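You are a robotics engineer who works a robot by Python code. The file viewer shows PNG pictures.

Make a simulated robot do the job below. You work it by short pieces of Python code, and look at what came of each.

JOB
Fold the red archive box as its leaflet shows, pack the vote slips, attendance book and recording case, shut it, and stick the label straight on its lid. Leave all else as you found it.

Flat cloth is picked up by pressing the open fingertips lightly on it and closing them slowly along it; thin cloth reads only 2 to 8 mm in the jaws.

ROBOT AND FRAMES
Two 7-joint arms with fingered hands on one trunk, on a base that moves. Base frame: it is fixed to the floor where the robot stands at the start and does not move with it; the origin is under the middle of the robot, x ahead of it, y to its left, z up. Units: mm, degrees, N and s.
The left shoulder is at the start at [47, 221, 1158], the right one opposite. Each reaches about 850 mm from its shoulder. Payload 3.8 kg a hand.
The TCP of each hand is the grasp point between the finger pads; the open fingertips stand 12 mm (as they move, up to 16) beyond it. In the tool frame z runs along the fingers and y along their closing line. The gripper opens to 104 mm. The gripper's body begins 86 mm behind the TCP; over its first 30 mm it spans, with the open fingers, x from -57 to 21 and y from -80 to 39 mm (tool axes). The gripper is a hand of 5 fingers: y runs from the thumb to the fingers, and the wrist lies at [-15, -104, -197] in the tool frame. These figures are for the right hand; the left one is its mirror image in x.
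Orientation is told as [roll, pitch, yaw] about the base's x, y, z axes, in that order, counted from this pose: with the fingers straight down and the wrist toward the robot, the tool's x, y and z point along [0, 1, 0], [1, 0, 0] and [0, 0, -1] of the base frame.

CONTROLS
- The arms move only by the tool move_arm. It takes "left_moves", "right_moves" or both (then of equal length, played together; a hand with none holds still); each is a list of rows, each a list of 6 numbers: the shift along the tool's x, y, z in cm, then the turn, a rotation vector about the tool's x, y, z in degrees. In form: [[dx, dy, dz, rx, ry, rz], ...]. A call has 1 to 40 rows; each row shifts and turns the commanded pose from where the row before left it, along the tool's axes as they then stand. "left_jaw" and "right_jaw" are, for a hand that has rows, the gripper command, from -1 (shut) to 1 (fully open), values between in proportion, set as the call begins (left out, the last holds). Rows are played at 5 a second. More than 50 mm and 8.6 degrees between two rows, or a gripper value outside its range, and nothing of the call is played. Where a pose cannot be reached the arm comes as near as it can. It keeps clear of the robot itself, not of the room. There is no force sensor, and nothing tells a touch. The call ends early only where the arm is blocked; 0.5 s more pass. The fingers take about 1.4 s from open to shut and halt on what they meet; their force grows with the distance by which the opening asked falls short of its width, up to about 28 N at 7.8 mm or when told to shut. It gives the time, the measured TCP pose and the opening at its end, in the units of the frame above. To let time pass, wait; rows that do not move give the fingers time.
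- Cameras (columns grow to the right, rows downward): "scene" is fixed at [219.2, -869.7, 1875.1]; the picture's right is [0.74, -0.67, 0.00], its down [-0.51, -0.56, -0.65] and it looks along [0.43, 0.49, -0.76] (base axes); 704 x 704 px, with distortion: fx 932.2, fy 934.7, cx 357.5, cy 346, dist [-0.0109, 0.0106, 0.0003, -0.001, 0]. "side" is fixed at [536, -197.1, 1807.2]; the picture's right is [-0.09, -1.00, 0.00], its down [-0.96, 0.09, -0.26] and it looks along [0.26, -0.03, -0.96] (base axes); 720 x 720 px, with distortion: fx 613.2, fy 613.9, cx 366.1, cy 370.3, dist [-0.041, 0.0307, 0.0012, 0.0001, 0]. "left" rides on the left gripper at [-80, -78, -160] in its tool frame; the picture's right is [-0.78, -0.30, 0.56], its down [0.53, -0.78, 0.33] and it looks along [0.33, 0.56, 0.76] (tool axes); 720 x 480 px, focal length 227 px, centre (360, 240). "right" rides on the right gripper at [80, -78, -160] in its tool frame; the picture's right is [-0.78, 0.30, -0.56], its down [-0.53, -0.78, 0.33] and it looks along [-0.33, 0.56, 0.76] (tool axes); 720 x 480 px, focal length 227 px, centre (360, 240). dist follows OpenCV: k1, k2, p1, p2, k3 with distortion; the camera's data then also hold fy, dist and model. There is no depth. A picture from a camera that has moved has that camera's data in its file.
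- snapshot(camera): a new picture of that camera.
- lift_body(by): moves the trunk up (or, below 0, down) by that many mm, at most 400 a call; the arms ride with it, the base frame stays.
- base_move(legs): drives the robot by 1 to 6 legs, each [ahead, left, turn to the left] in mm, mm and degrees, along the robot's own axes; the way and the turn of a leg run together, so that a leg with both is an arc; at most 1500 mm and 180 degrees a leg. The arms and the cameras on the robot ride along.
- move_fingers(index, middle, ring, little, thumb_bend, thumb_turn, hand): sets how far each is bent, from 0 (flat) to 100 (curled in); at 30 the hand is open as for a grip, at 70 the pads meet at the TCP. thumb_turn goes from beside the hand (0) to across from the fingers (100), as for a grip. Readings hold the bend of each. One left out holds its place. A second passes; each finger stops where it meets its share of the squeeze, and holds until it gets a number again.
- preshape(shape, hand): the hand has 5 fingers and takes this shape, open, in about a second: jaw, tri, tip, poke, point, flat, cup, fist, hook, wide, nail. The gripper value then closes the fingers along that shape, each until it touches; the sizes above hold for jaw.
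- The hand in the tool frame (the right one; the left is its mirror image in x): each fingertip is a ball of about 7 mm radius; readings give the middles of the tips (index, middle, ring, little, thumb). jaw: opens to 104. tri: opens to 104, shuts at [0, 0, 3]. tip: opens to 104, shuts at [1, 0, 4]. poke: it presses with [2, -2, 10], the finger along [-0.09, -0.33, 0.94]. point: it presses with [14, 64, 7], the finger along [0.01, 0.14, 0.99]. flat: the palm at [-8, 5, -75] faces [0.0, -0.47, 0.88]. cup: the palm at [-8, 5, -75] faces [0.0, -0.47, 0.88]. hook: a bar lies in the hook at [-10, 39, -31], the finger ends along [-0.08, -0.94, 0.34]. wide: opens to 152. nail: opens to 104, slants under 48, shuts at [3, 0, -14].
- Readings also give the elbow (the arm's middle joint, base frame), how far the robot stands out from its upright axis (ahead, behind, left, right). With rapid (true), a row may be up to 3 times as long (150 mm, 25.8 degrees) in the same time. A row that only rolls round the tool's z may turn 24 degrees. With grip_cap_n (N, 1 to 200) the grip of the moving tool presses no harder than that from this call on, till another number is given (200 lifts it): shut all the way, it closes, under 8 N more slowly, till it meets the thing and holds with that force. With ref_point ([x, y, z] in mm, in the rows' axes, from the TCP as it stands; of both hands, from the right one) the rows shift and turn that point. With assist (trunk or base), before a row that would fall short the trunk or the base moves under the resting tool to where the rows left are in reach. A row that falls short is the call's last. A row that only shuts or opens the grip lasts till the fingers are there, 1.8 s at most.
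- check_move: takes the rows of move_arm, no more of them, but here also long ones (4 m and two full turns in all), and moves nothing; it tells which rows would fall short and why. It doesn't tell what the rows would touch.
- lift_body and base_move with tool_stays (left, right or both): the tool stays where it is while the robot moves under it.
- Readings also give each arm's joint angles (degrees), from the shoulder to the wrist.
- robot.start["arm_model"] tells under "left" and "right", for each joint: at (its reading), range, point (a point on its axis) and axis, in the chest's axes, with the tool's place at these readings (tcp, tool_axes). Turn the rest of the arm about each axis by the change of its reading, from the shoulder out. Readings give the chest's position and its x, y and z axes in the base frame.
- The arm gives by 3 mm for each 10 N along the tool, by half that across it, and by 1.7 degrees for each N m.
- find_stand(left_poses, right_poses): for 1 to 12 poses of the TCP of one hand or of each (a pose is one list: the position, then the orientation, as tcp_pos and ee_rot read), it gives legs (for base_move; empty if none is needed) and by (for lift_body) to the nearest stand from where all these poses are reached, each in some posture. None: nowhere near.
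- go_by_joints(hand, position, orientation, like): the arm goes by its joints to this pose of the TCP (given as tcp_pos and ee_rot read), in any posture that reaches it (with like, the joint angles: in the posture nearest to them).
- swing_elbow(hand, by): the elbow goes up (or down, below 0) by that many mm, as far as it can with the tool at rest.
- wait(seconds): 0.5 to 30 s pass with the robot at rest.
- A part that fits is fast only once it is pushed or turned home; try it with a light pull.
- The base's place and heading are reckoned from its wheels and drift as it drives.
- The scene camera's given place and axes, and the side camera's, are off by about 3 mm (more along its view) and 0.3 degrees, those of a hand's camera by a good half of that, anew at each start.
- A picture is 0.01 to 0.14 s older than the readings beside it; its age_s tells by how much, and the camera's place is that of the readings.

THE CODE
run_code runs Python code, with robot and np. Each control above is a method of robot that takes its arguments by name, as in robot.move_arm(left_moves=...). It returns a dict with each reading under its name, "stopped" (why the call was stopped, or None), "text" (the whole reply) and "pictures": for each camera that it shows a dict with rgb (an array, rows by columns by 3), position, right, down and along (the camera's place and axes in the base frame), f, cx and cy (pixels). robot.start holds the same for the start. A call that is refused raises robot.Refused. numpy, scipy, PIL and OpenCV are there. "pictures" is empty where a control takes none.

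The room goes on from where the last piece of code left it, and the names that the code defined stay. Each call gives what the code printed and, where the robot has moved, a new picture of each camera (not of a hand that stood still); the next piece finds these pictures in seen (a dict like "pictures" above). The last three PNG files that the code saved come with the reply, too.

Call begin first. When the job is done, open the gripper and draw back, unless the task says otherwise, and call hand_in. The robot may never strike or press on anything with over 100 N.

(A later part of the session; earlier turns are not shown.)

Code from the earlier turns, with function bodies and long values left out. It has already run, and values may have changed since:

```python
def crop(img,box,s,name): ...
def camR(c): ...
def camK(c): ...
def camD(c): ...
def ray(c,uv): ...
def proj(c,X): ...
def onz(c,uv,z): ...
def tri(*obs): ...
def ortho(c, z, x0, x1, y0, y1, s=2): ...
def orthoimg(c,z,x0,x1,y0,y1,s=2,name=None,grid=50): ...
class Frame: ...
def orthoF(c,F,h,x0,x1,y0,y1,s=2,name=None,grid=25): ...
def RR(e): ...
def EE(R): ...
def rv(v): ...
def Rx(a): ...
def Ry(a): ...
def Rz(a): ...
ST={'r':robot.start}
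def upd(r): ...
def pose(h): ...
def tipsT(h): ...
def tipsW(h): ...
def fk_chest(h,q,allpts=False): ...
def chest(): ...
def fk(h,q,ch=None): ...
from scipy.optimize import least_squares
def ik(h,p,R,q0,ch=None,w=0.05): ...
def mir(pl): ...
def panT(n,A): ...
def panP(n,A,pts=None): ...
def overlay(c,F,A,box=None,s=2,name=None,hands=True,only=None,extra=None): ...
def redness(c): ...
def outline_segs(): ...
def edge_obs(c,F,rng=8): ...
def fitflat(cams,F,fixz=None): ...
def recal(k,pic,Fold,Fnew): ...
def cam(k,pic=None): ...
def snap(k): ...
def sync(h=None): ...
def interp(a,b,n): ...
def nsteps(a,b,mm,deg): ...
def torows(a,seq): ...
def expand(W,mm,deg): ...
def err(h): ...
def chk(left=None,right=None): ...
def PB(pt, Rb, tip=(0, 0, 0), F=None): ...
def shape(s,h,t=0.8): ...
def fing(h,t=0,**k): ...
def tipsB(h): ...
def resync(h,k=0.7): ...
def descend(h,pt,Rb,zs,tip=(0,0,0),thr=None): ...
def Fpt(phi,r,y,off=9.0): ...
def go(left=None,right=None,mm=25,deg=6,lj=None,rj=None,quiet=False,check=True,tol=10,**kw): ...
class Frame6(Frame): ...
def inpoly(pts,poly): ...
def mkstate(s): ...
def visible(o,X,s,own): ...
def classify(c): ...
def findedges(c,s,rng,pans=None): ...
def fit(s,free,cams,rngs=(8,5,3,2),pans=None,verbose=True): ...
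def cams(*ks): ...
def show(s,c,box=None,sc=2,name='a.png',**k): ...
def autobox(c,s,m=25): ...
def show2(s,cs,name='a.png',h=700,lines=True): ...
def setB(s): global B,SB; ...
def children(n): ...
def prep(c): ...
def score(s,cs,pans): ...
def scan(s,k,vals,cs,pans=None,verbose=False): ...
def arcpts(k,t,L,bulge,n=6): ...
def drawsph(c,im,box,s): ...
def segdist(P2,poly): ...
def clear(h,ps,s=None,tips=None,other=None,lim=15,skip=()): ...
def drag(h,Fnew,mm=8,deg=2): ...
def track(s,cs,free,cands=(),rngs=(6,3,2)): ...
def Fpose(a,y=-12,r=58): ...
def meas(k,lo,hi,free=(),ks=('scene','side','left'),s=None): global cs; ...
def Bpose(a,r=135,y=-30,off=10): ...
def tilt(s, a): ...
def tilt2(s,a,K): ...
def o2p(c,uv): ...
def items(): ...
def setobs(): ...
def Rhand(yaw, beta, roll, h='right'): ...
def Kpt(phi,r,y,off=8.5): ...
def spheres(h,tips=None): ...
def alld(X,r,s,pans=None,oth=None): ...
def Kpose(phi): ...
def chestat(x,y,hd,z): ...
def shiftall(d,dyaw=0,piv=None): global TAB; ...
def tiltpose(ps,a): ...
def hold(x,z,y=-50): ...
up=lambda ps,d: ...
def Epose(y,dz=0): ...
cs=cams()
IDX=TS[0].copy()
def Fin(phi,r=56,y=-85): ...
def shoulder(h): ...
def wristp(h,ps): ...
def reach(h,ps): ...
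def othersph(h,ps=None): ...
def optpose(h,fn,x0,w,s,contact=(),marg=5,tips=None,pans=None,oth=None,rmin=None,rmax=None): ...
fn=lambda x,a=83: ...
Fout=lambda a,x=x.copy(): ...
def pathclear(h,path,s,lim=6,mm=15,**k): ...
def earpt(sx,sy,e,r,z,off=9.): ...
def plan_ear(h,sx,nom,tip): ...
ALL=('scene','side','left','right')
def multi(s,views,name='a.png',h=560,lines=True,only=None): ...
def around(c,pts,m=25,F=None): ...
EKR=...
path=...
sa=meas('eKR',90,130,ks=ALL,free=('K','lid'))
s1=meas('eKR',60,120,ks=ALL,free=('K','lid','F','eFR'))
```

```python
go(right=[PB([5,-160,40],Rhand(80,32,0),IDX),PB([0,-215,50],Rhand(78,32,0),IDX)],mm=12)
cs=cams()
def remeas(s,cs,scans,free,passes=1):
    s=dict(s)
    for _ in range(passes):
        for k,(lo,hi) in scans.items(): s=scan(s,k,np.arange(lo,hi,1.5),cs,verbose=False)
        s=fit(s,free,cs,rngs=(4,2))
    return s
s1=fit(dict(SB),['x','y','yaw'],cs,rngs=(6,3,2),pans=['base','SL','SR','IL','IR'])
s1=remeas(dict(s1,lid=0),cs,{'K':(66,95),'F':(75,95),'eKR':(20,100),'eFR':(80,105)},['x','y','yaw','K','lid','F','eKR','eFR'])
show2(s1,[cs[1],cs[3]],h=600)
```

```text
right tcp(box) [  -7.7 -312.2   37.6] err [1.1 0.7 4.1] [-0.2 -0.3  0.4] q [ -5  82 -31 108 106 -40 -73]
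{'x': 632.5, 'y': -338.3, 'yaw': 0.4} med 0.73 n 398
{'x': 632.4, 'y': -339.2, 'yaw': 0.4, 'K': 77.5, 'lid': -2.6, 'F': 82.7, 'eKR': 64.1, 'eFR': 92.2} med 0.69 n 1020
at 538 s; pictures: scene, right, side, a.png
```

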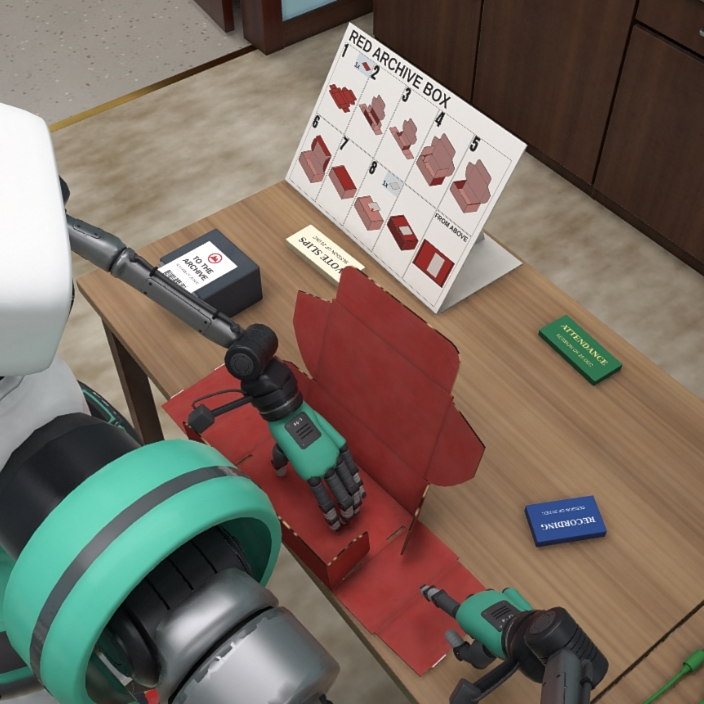

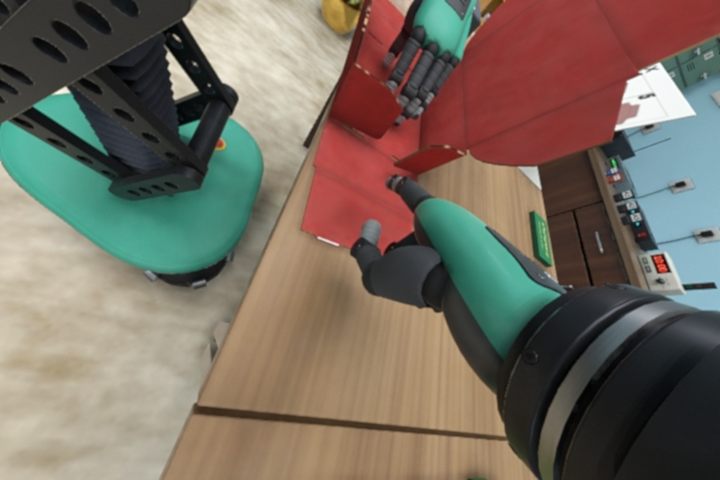

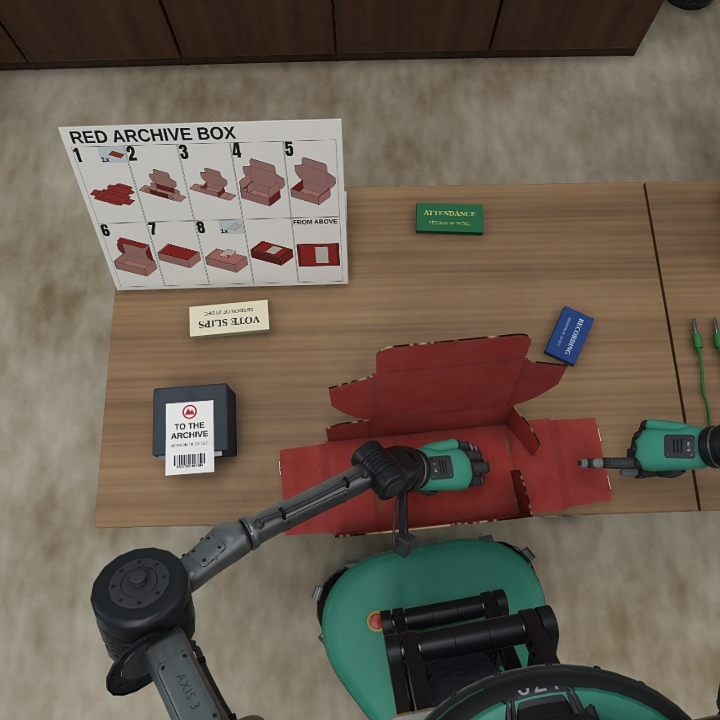

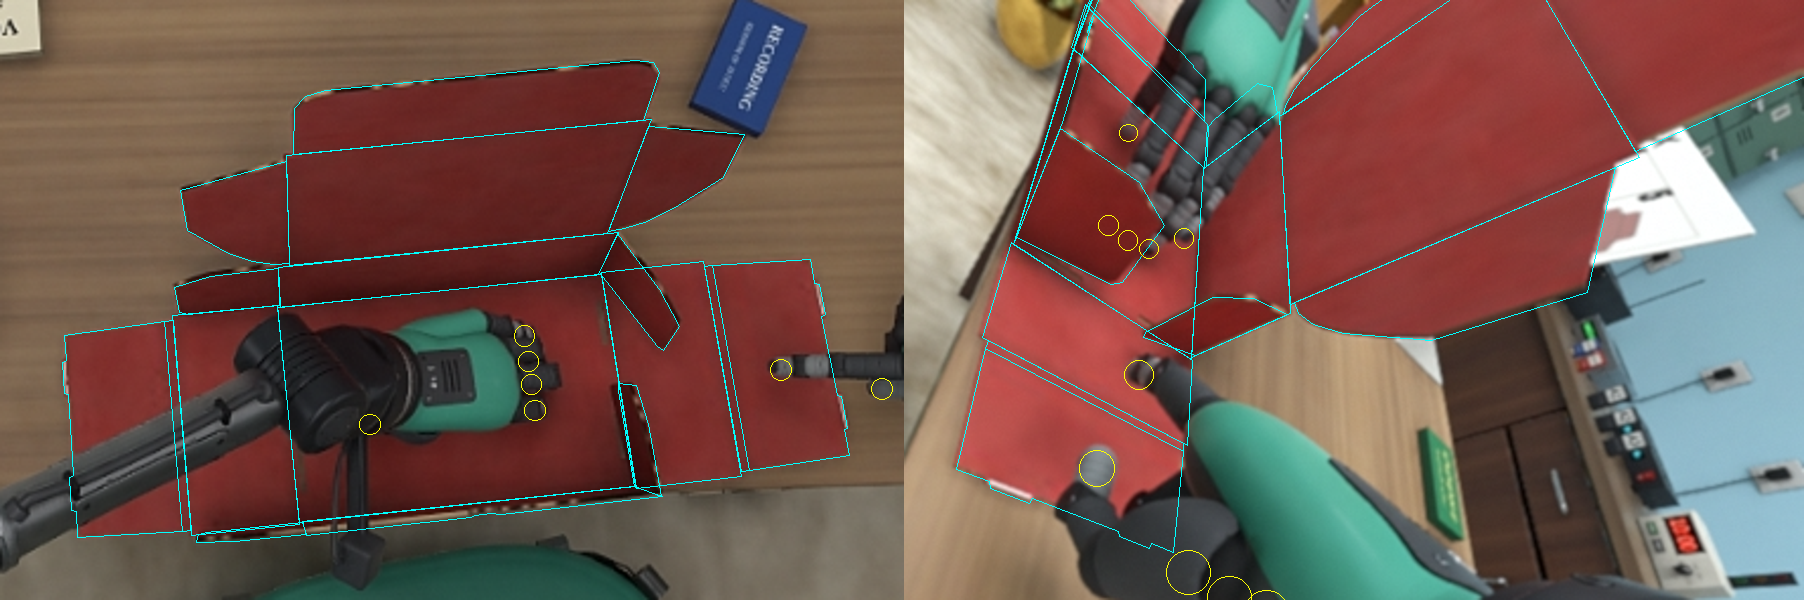

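```python
setB(dict(s1,lid=0))
def onpan(n,s,uv,off=8.5): return panP(n,s,[[uv[0],uv[1],-off]])[0]
def Kp(phi,y=-80): return PB(onpan('K',{'K':phi},(74.5+58,y)),Rhand(103,22,15),IDX)
path=[PB([60,-225,60],Rhand(90,28,10),IDX),PB([112,-170,56],Rhand(103,22,15),IDX),Kp(66)]
w=pathclear('right',path,SB); 
for a in (78,91): print(clear('right',Kp(a),dict(SB,K=a),lim=8))
resync('right')
assert not w
go(right=path,mm=22)
go(right=[Kp(a) for a in (76,82,88,93)],mm=5)
upd(robot.wait(seconds=10))
go(right=[Kp(a) for a in (84,72)],mm=6)
cs=cams()
s1=remeas(SB,cs,{'K':(76,95),'eKR':(50,80)},['x','y','yaw','K','lid','F','eKR','eFR'])
```

```text
path {} reach 434 607
{'K': ('tip0', 0.0), 'lid': ('f0', 2.4), 'eKR': ('f0', 6.0), 'dR': ('f0', 2.9)}
{'K': ('tip0', 0.4), 'lid': ('f0', 4.6), 'dR': ('f0', 6.3)}
right tcp(box) [ 119.6 -174.2   13.3] err [-1.7 -1.8 -2.3] [ 0.1  0.3 -0.3] q [ 44  29 -45  49  93 -85 -87]
right tcp(box) [  94.8 -173.7   22.6] err [-0.6 -1.3 -1.8] [ 0.2  0.3 -0.4] q [ 38  34 -44  62  94 -84 -81]
right tcp(box) [ 115.1 -173.5   17.2] err [-0.9 -1.  -1.4] [ 0.2  0.3 -0.3] q [ 42  30 -44  52  92 -85 -86]
{'x': 632.6, 'y': -338.6, 'yaw': 0.5, 'K': 87.3, 'lid': 0.7, 'F': 82.6, 'eKR': 64.4, 'eFR': 92.2} med 0.67 n 959
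at 560 s; pictures: scene, right, side
```

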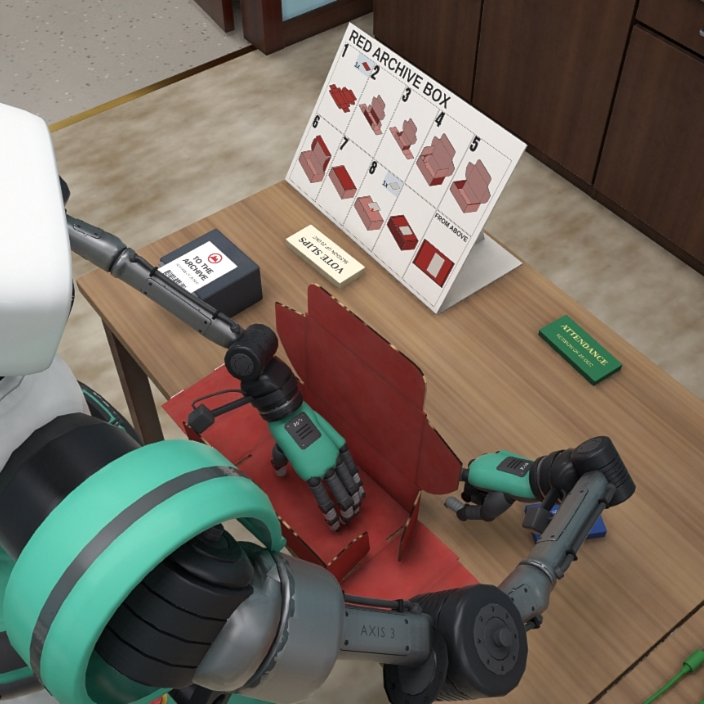

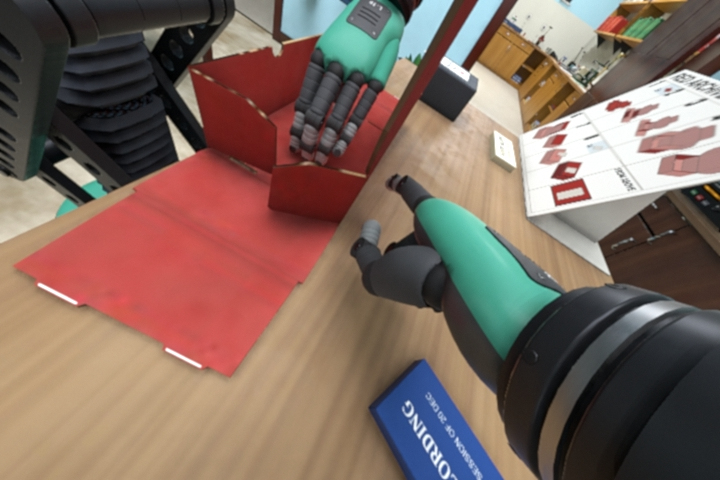

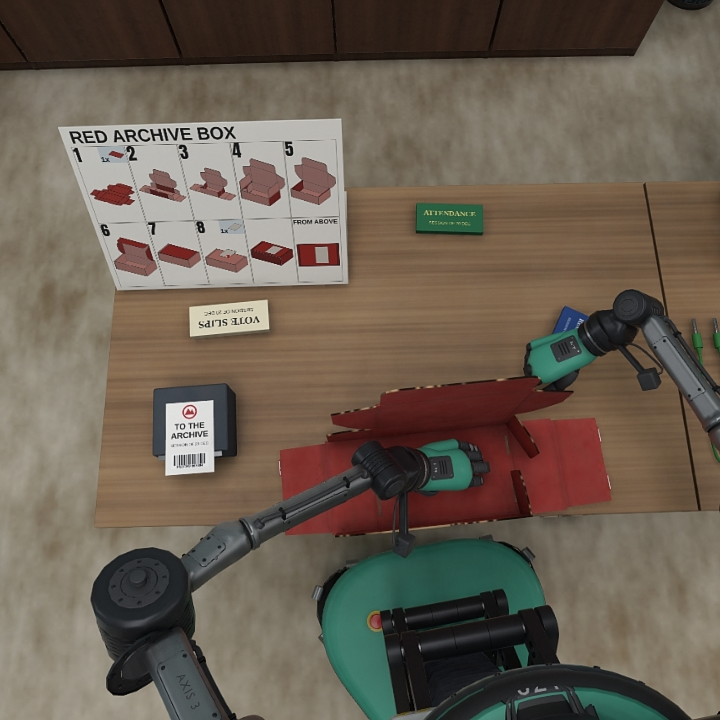

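```python
setB(dict(s1,lid=0)); resync('right')
EKR=plan_ear('right',1,{40:(95,27,10,42,27),80:(92,27,0,43,27),115:(88,27,0,46,27)},IDX)
path=[PB([108,-170,45],Rhand(100,25,15),IDX),PB([75,-170,30],Rhand(96,27,10),IDX),EKR(45)]
w=pathclear('right',path,SB); assert not w
go(right=path,mm=15); resync('right')
go(right=[EKR(e) for e in range(56,113,8)],mm=6)
print(tipsT('right')[0],err('left'))
cs=cams()
sa=remeas(SB,cs,{'K':(76,95),'eKR':(60,125)},['x','y','yaw','K','lid','eKR'])
multi(sa,[around(c,panP('eKR',sa)) for c in cs],h=400)
```

```text
40 [95. 27. 10. 42. 27.] 529 {'eKR': ('tip0', 0.5)}
80 [92. 27.  0. 43. 27.] 489 {'eKR': ('tip0', 1.6)}
115 [88. 27.  0. 46. 27.] 469 {'eKR': ('tip0', 2.4)}
path {} reach 524 593
right tcp(box) [  61.3 -248.5    1.6] err [ 0.9 -1.6  0.5] [ 0.1 -0.1  0.1] q [ 25  48 -40  76  94 -73 -82]
right tcp(box) [  36.6 -201.8    1.3] err [-1.   0.5 -0.7] [-0.4  0.1 -0.1] q [ 15  52 -39  93  89 -59 -74]
[ 13.6 103.5 -34.1] (array([ 1.6, -4.1,  6. ]), array([-1.3, -0.6,  0.2]))
{'x': 631.8, 'y': -339.2, 'yaw': 0.5, 'K': 83.1, 'lid': -1.3, 'eKR': 117.4} med 0.5 n 838
at 571 s; pictures: scene, right, side, a.png
```

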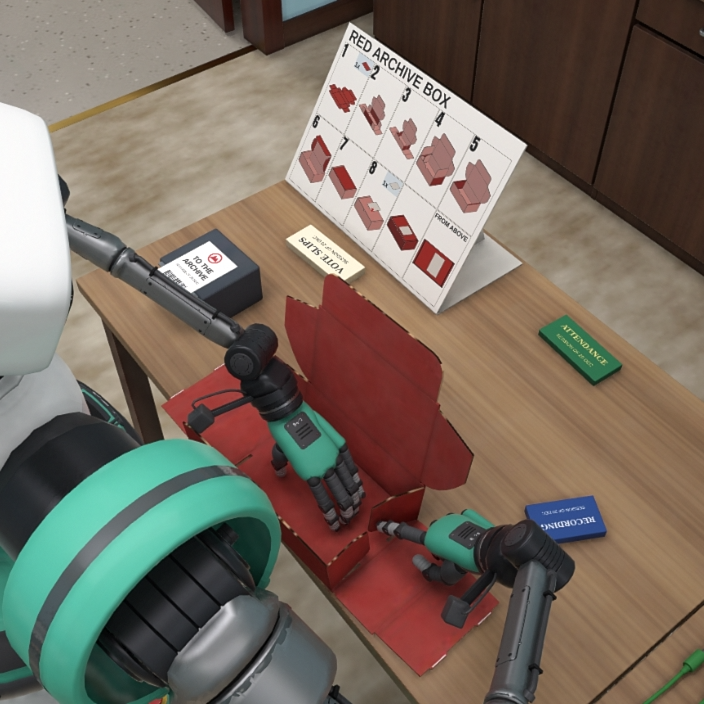

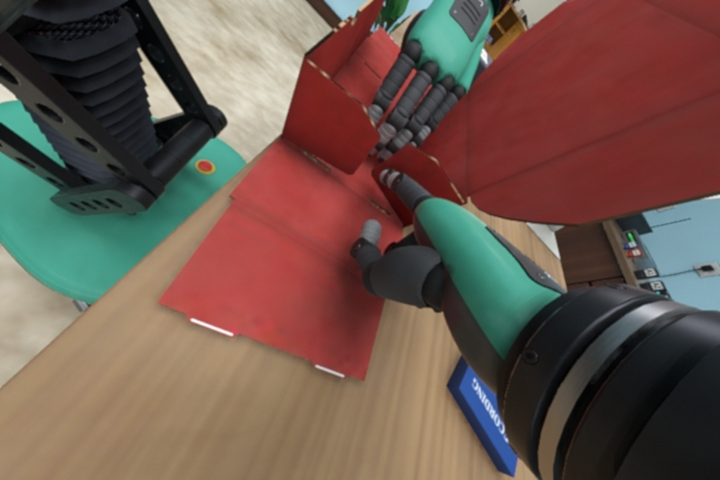

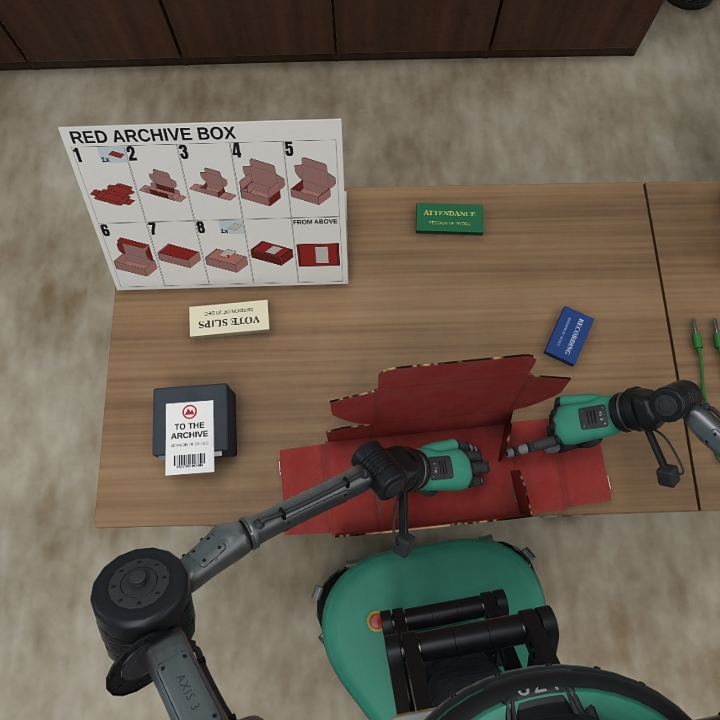

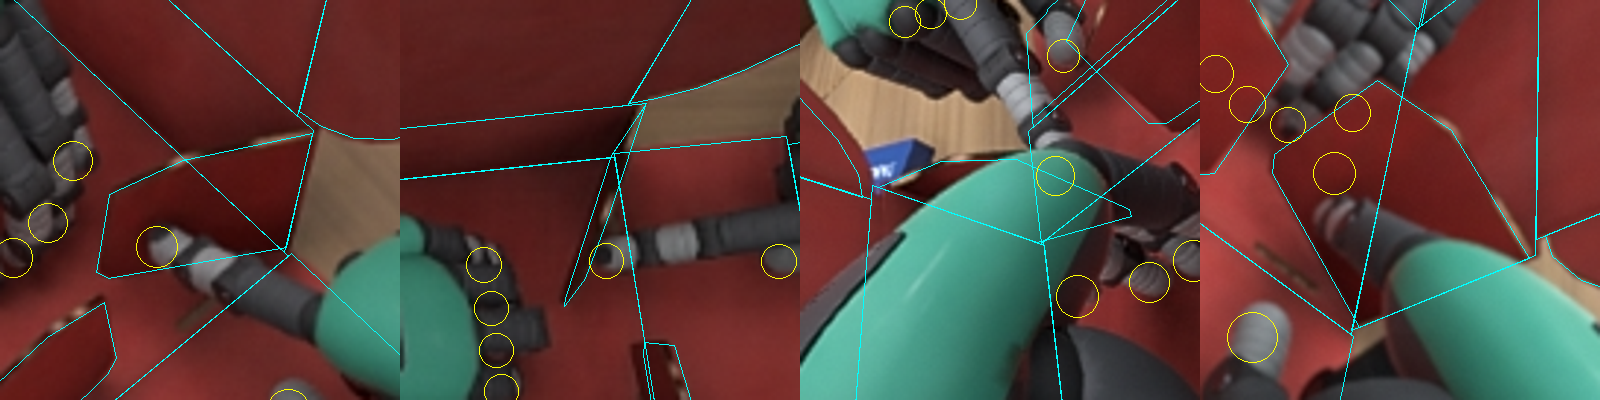

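```python
upd(robot.wait(seconds=6))
go(right=[EKR(e) for e in (100,88,76,60)],mm=8)
cs=cams()
s1=remeas(sa,cs,{'K':(76,95),'eKR':(60,110)},['x','y','yaw','K','lid','eKR','F','eFR'])
```

```text
right tcp(box) [  51.7 -239.     1.2] err [-2.3  0.7 -0.1] [-0.   0.2 -0.2] q [ 21  50 -38  82  94 -69 -82]
{'x': 632.5, 'y': -339.9, 'yaw': 0.4, 'K': 80.5, 'lid': -2.4, 'eKR': 90.7, 'F': 82.8, 'eFR': 92.9} med 0.72 n 967
at 584 s; pictures: scene, right, side
```

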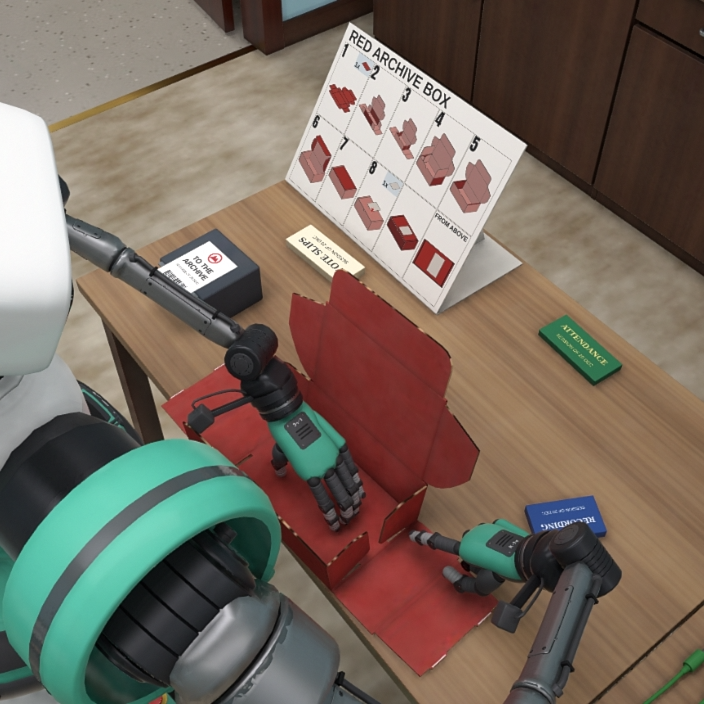

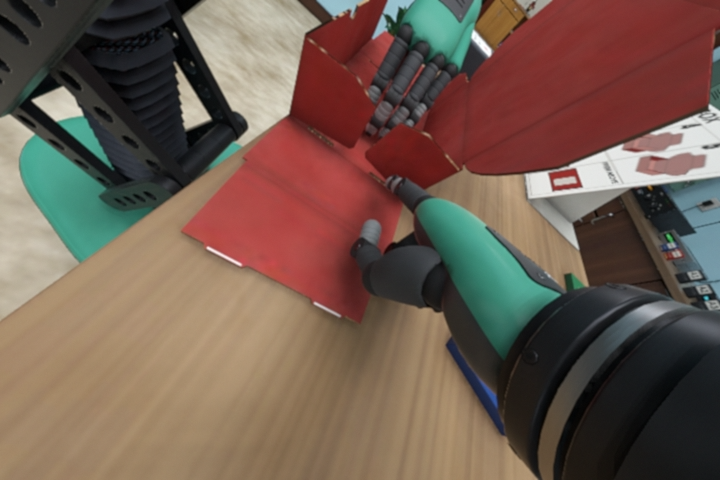

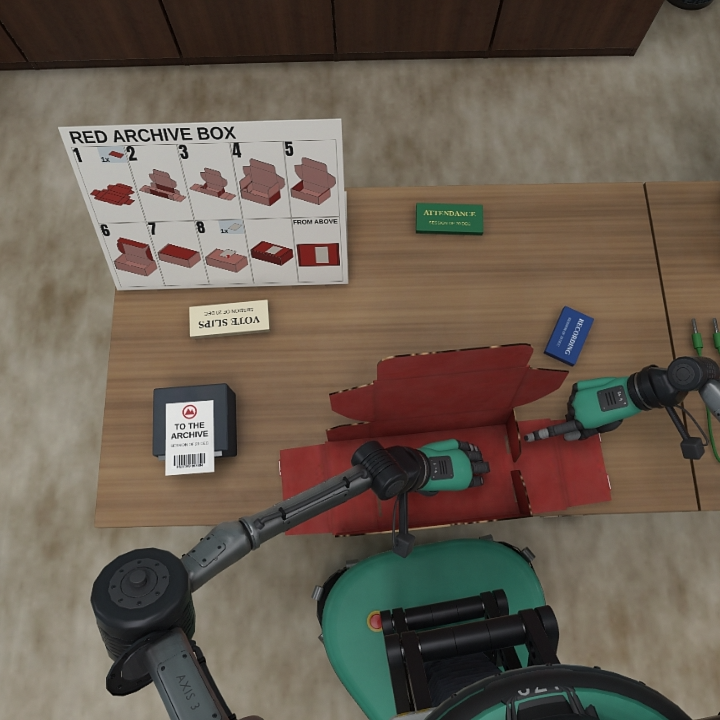

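```python
setB(dict(s1,lid=0))
go(right=[PB([20,-200,60],Rhand(88,27,0),IDX),PB([-5,-215,130],Rhand(85,28,0),IDX)],mm=20); resync('right')
shape('jaw','right',0.5)
go(left=[PB([-10,8,24],Rz(-87))],mm=6); resync('left')
go(left=[PB([-14,8,105],Rz(-87)),PB([-25,230,130],Rz(-70))],mm=25)
shape('point','left',1.0); fing('left',t=0.5,index=0); IDL=tipsT('left')[0].copy(); print(tipsT('left'))
path=[PB([-14,-200,110],Rz(85)),PB([-12,-8,105],Rz(87)),PB([-10,-8,24],Rz(87))]
w=pathclear('right',path,SB); assert not w
go(right=path,mm=25); resync('right')
descend('right',[-10,-8],Rz(87),[13,2])
cs=cams()
s1=remeas(SB,cs,{'K':(76,95)},['x','y','yaw','K','lid','eKR','F','eFR'])
```

```text
right tcp(box) [  -2.9 -312.3  106. ] err [-1.2 -0.5 -0.7] [ 0.1 -0.1  0.1] q [ -5  88 -23 108 120 -50 -84]
left tcp(box) [-8.9  7.9 24.5] err [ 1.1 -0.1  0.5] [ 0.2  0.3 -0.2] q [  64   36 -102  100   81  -34  -32]
left tcp(box) [-26.3 228.7 129.7] err [-1.3 -1.3 -0.3] [-0.3 -0.3  0. ] q [ 69  82 -95 122 101 -39 -49]
[[-12.5  97.8 -27.2]
 [ 10.   -7.2 -56.9]
 [ 25.1 -10.7 -61.9]
 [ 36.3  -9.6 -65.3]
 [-16.8  30.9 -27.1]]
path {} reach 357 426
right tcp(box) [-9.2 -7.7 23.4] err [ 0.8  0.3 -0.6] [-0.1  0.2 -0.1] q [ 21  35 -52 105  58 -58 -39]
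13 [-0.  -1.1 -0.4] [ 9.8  8.6 12.2 30.9 12.2]
2 [2.  1.8 6.9] [ 7.3  7.7  9.9 28.6  7.3]
{'x': 632.0, 'y': -340.0, 'yaw': 0.5, 'K': 80.4, 'lid': -2.5, 'eKR': 810.7, 'F': 82.0, 'eFR': 97.8} med 0.67 n 971
at 611 s; pictures: scene, right, left, side
```

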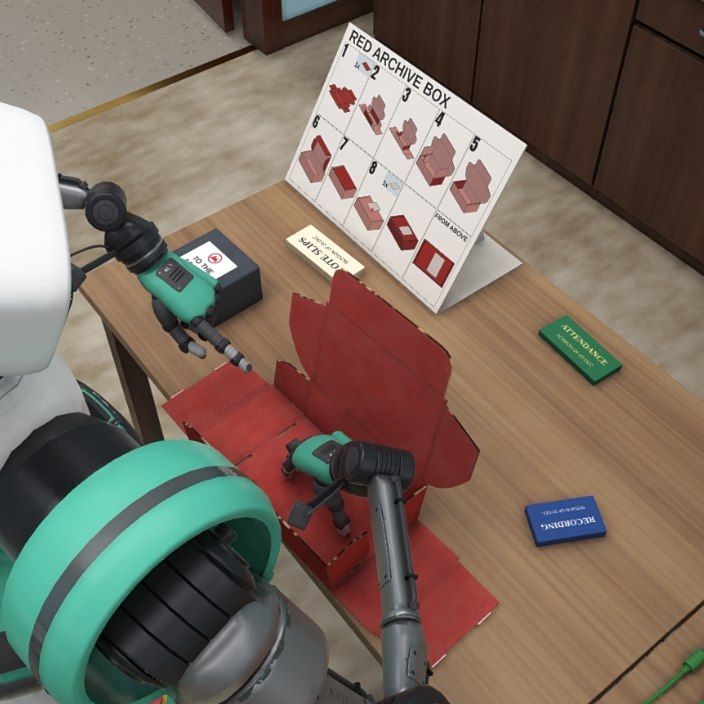

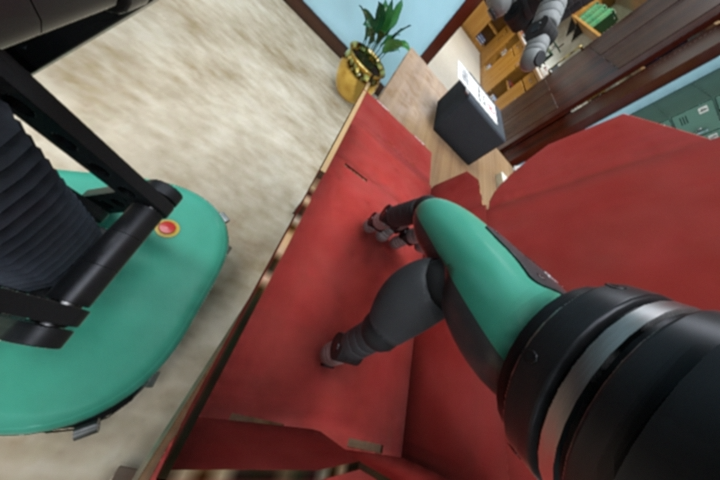

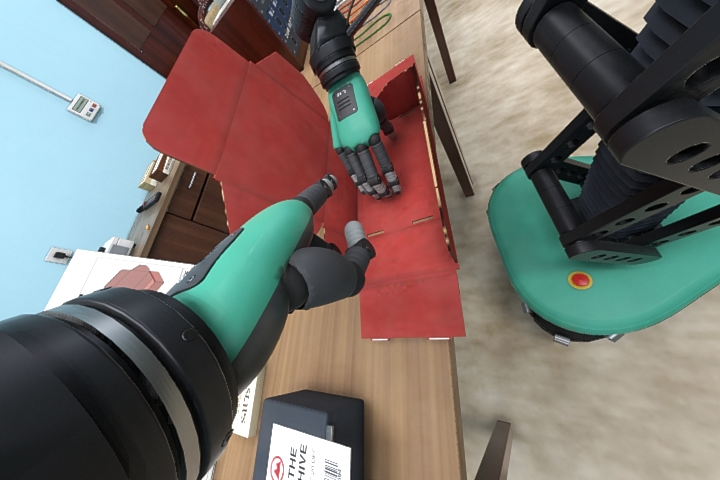

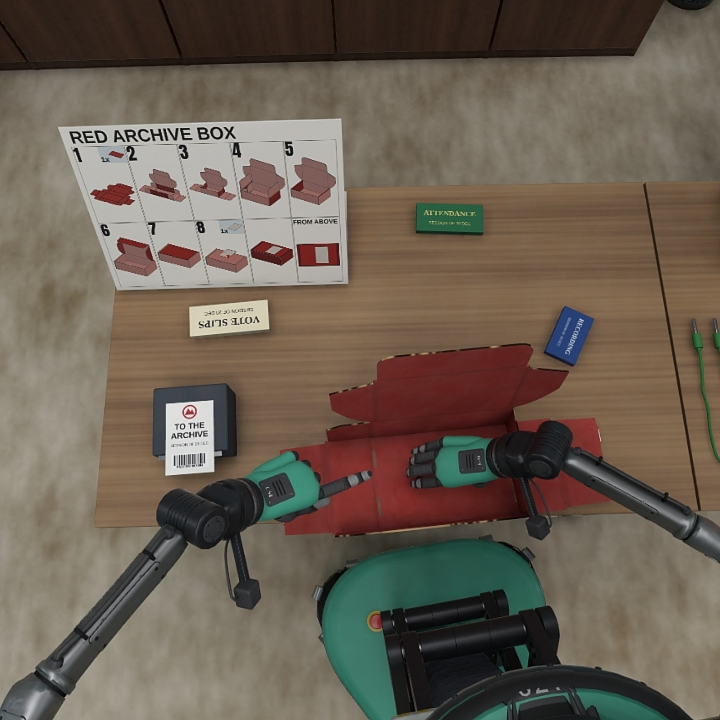

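```python
_ls=least_squares
def fit(s,free,cams,rngs=(8,5,3,2),pans=None,verbose=True):
    s=dict(s); [s.setdefault(k,0.) for k in free]
    for rng in rngs:
        ob=[]
        for c in cams:
            o=findedges(c,s,rng,pans)
            for n in set(q[0] for q in o):
                oo=[q for q in o if q[0]==n]; ob.append((c,n,np.array([q[1] for q in oo]),np.array([q[2] for q in oo]),np.array([q[3] for q in oo]),np.array([q[4] for q in oo])))
        x0=np.array([s[k] for k in free],float)
        def f(d):
            t=dict(s); t.update(zip(free,x0+d)); F,A=mkstate(t)
            return np.concatenate([w*((proj(c,F.w(panP(n,A,X)))-U)*N).sum(1) for c,n,X,U,N,w in ob]+[d*0.05])
        r=least_squares(f,np.zeros(len(x0)),loss='cauchy',f_scale=max(.6,rng/4),max_nfev=12,bounds=(-3.*rng,3.*rng)); s.update(zip(free,x0+r.x))
    if verbose: print({k:round(float(s[k]),1) for k in free},'med',round(float(np.median(np.abs(r.fun))),2),'n',len(r.fun))
    return s
setB(dict(s1,eKR=90.7,eFR=93,lid=-2)); resync('left')
EKL=plan_ear('left',1,{-25:(96,28,20,50,30),0:(96,28,20,48,29),40:(95,27,10,44,27),80:(92,27,0,44,27),115:(88,27,0,46,27)},IDL)
path=[PB([40,230,80],Rhand(-88,28,5,'left'),IDL),PB([105,205,40],Rhand(-96,28,20,'left'),IDL),EKL(-25)]
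w=pathclear('left',path,SB); assert not w
go(left=path,mm=20); resync('left')
go(left=[EKL(e) for e in range(-8,113,8)],mm=7)
print(tipsT('left')[0],err('right'))
cs=cams()
sa=remeas(SB,cs,{'K':(74,95),'eKL':(60,125)},['x','y','yaw','K','lid','eKL'])
multi(sa,[around(c,panP('eKL',sa)) for c in cs],h=400)
```

```text
-25 [92.4 31.3 16.8 50.  30.1] 590 {}
0 [108.7  35.1   4.4  48.   27.1] 591 {'eKL': ('tip0', -3.5)}
40 [95. 27. 10. 44. 27.] 560 {'eKL': ('tip0', -2.0)}
80 [92. 27.  0. 44. 27.] 520 {'eKL': ('tip0', 0.5)}
115 [88. 27.  0. 46. 27.] 500 {'eKL': ('tip0', 2.8)}
path {'disp': ('f2', 3.0)} reach 373 621
Traceback (most recent call last):
  File "code67", line 21, in <module>
    w=pathclear('left',path,SB); assert not w
                                        ^^^^^
AssertionError
at 611 s; pictures: none, as the robot has not moved
```

```python
go(right=PB([-10,-8,22],Rz(87)),mm=8)
r=upd(robot.lift_body(by=-45,tool_stays='both')); r=upd(robot.wait(seconds=0.5)); print(r['chest position']); sync()
descend('right',[-10,-8],Rz(87),[13,2])
WALLA={1:84,-1:86}
def earpt(sx,sy,e,r,z,off=9.):
    n='e'+('K' if sx>0 else 'F')+('R' if sy<0 else 'L')
    return onpan(n,{'K':WALLA[1],'F':WALLA[-1],n:e},(sx*(74.5+z),sy*(115+r)),off)
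SB['K']=84
EKL=plan_ear('left',1,{-20:(96,28,20,50,30),0:(96,28,20,48,29),40:(95,27,10,44,27),80:(92,27,0,43,25),115:(88,27,0,44,24)},IDL)
SB['K']=80.4
path=[PB([40,215,90],Rhand(-88,30,5,'left'),IDL),PB([80,204,65],Rhand(-92,34,10,'left'),IDL),PB([108,196,48],Rhand(-96,32,18,'left'),IDL),EKL(-20)]
w=pathclear('left',path,SB,lim=8)
```

```text
right tcp(box) [-9.8 -8.  23.4] err [ 0.2 -0.   1.4] [-0.1  0.  -0.2] q [ 21  35 -52 105  58 -58 -39]
[274.2, -353.2, 1227.4]
13 [-1.2  1.8 -1.5] [ 8.6  7.2 11.1 29.8  8.8]
2 [-1.1  1.4  5.9] [ 6.3  6.   9.  27.8  4.3]
-20 [96. 28. 20. 50. 30.] 584 {}
0 [96. 28. 20. 48. 29.] 570 {'eKL': ('f0', 0.9)}
40 [95. 27. 10. 44. 27.] 531 {'eKL': ('tip0', 1.2)}
80 [92. 27.  0. 43. 25.] 490 {'eKL': ('tip0', 1.2)}
115 [88. 27.  0. 44. 24.] 470 {'eKL': ('tip0', 1.2)}
path {} reach 347 584
at 618 s; pictures: scene, right, side
```

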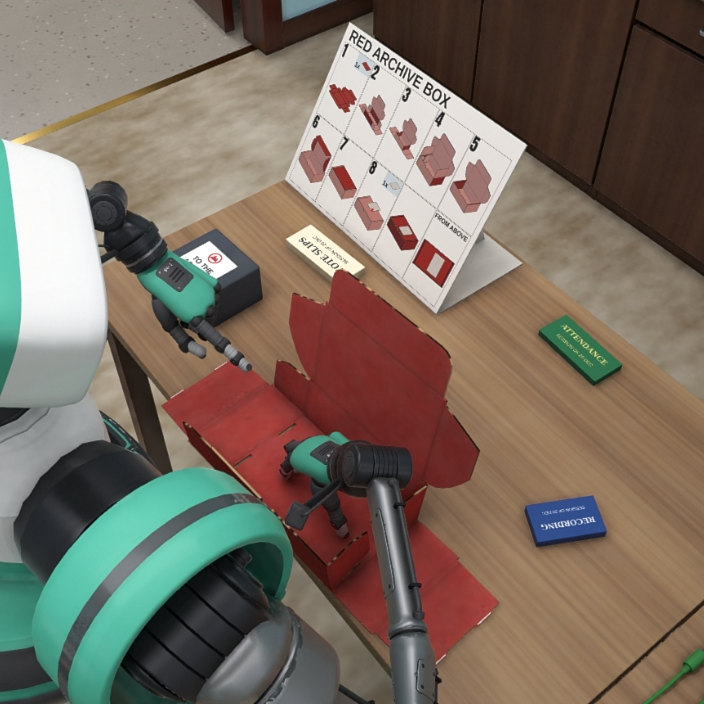

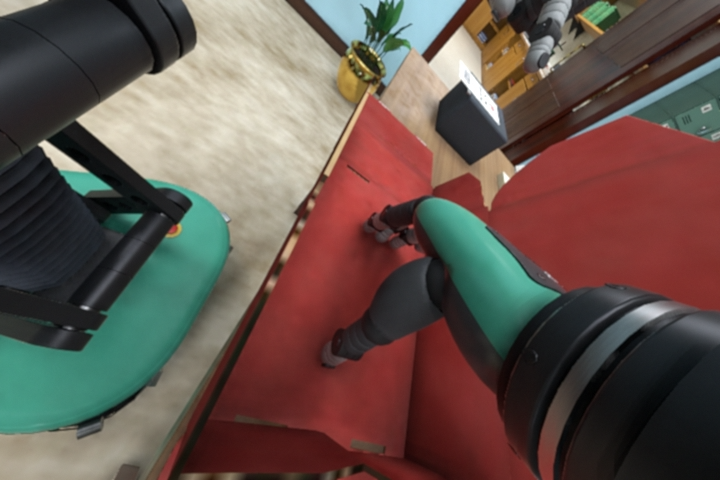

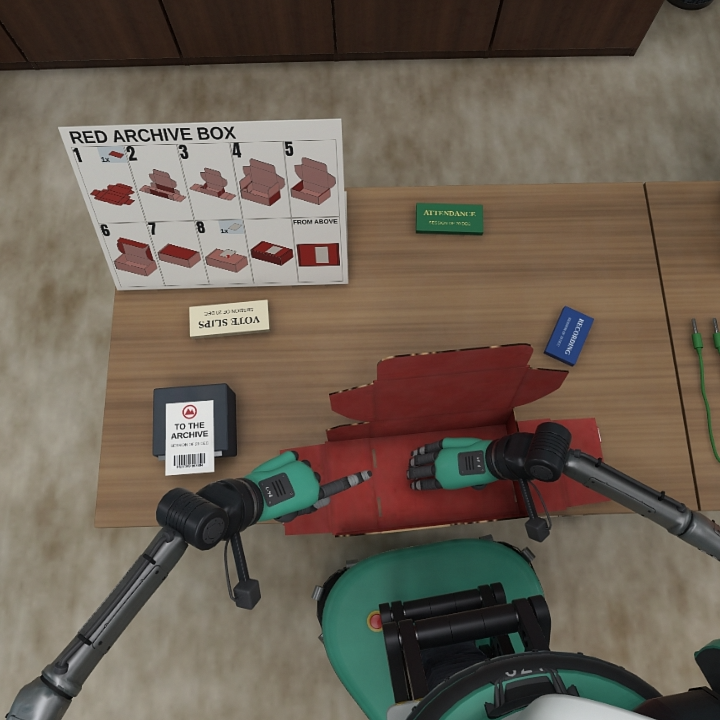

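```python
go(left=path,mm=20); resync('left')
go(left=[EKL(e) for e in range(-8,113,8)],mm=7)
print(tipsT('left')[0],err('right'))
cs=cams()
sa=remeas(SB,cs,{'K':(74,95),'eKL':(60,125)},['x','y','yaw','K','lid','eKL'])
multi(sa,[around(c,panP('eKL',sa)) for c in cs],h=400)
```

```text
left tcp(box) [102.3 258.6   0.7] err [1.1 1.2 0.8] [ 0.1 -0.3  0.2] q [ 68  39 -92  52 125 -75 -84]
left tcp(box) [ 42.6 203.8  -1.6] err [-0.2 -0.7 -1.3] [-0.1  0.1 -0. ] q [ 64  59 -93  93 114 -47 -78]
[-14.9  88.6 -17.7] (array([0.1, 1.3, 6.7]), array([ 1.3, -0.5,  0. ]))
{'x': 630.8, 'y': -340.0, 'yaw': 0.8, 'K': 82.7, 'lid': 0.2, 'eKL': 122.8} med 0.87 n 712
at 629 s; pictures: scene, right, left, side, a.png
```

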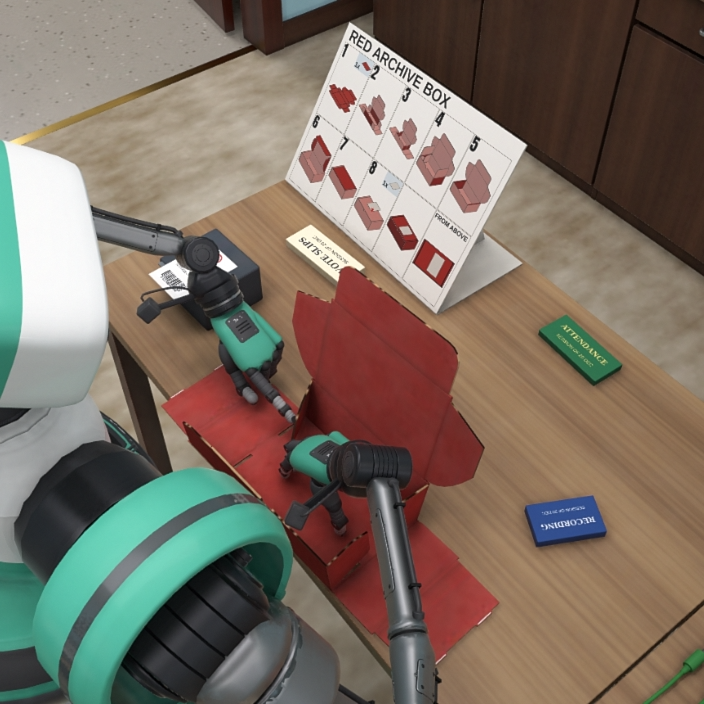

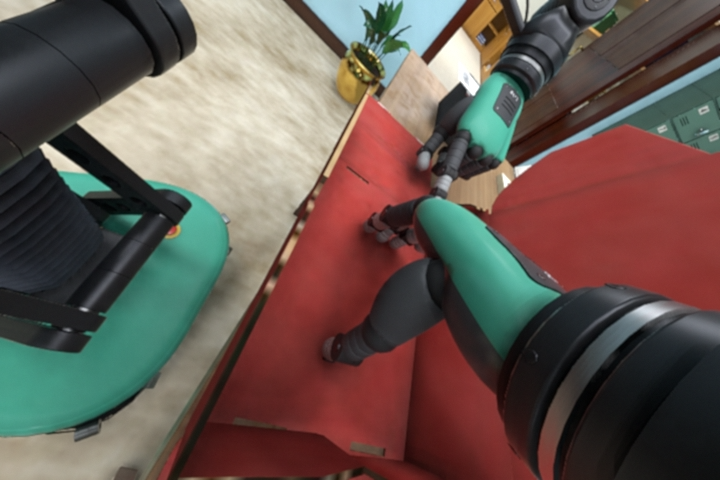

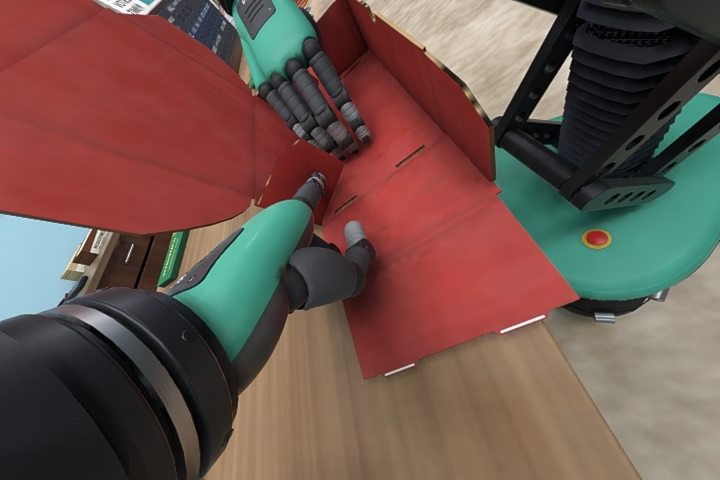

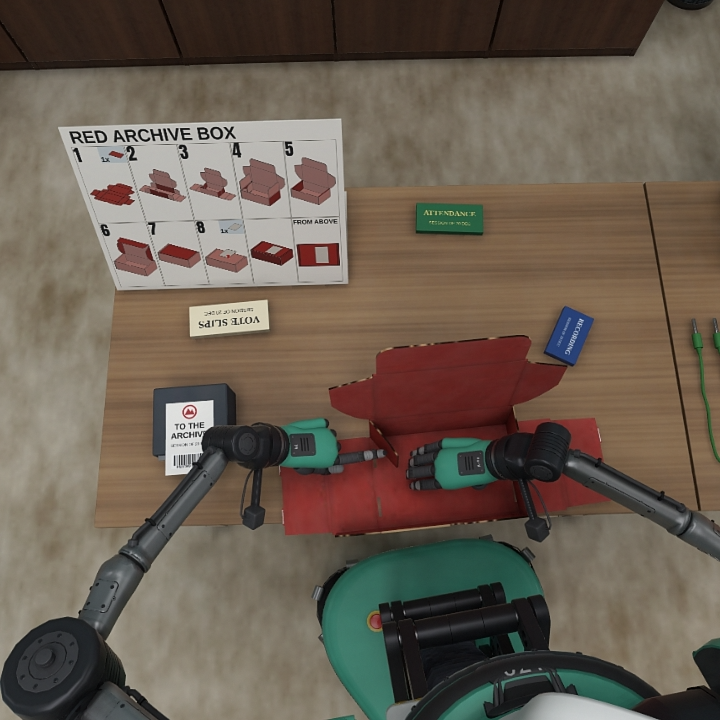

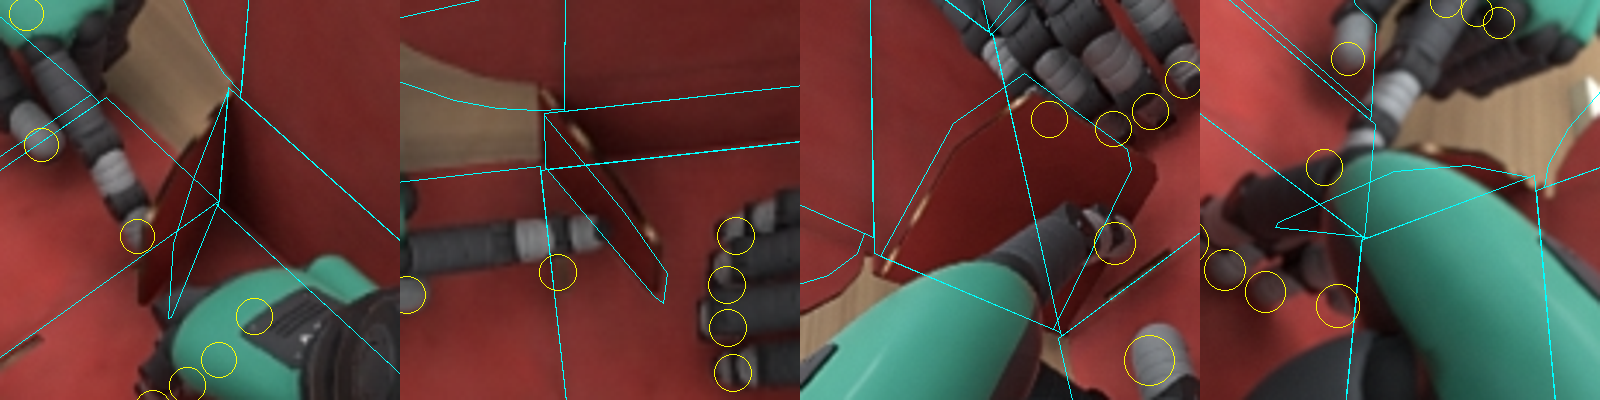

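```python
def snap(k):
    r=robot.snapshot(camera=k)
    if 'left_tcp_pos' in r: ST['r']=r
    return cam(k,r['pictures'][k])
go(left=[EKL(e) for e in (100,88,76,58)],mm=8)
upd(robot.wait(seconds=0.5))
cs=cams()
s1=remeas(SB,cs,{'K':(70,95),'eKL':(60,115)},['x','y','yaw','K','lid','eKL','F'])
multi(s1,[around(c,panP('eKL',s1)) for c in cs],h=400)
```

```text
left tcp(box) [ 57.1 242.2  -0.7] err [-0.1 -0.6 -0.3] [-0.2 -0.1 -0. ] q [ 66  56 -92  82 121 -58 -87]
{'x': 629.9, 'y': -339.9, 'yaw': 0.5, 'K': 76.8, 'lid': -0.8, 'eKL': 83.9, 'F': 86.4} med 0.7 n 978
at 636 s; pictures: scene, left, side, a.png
```

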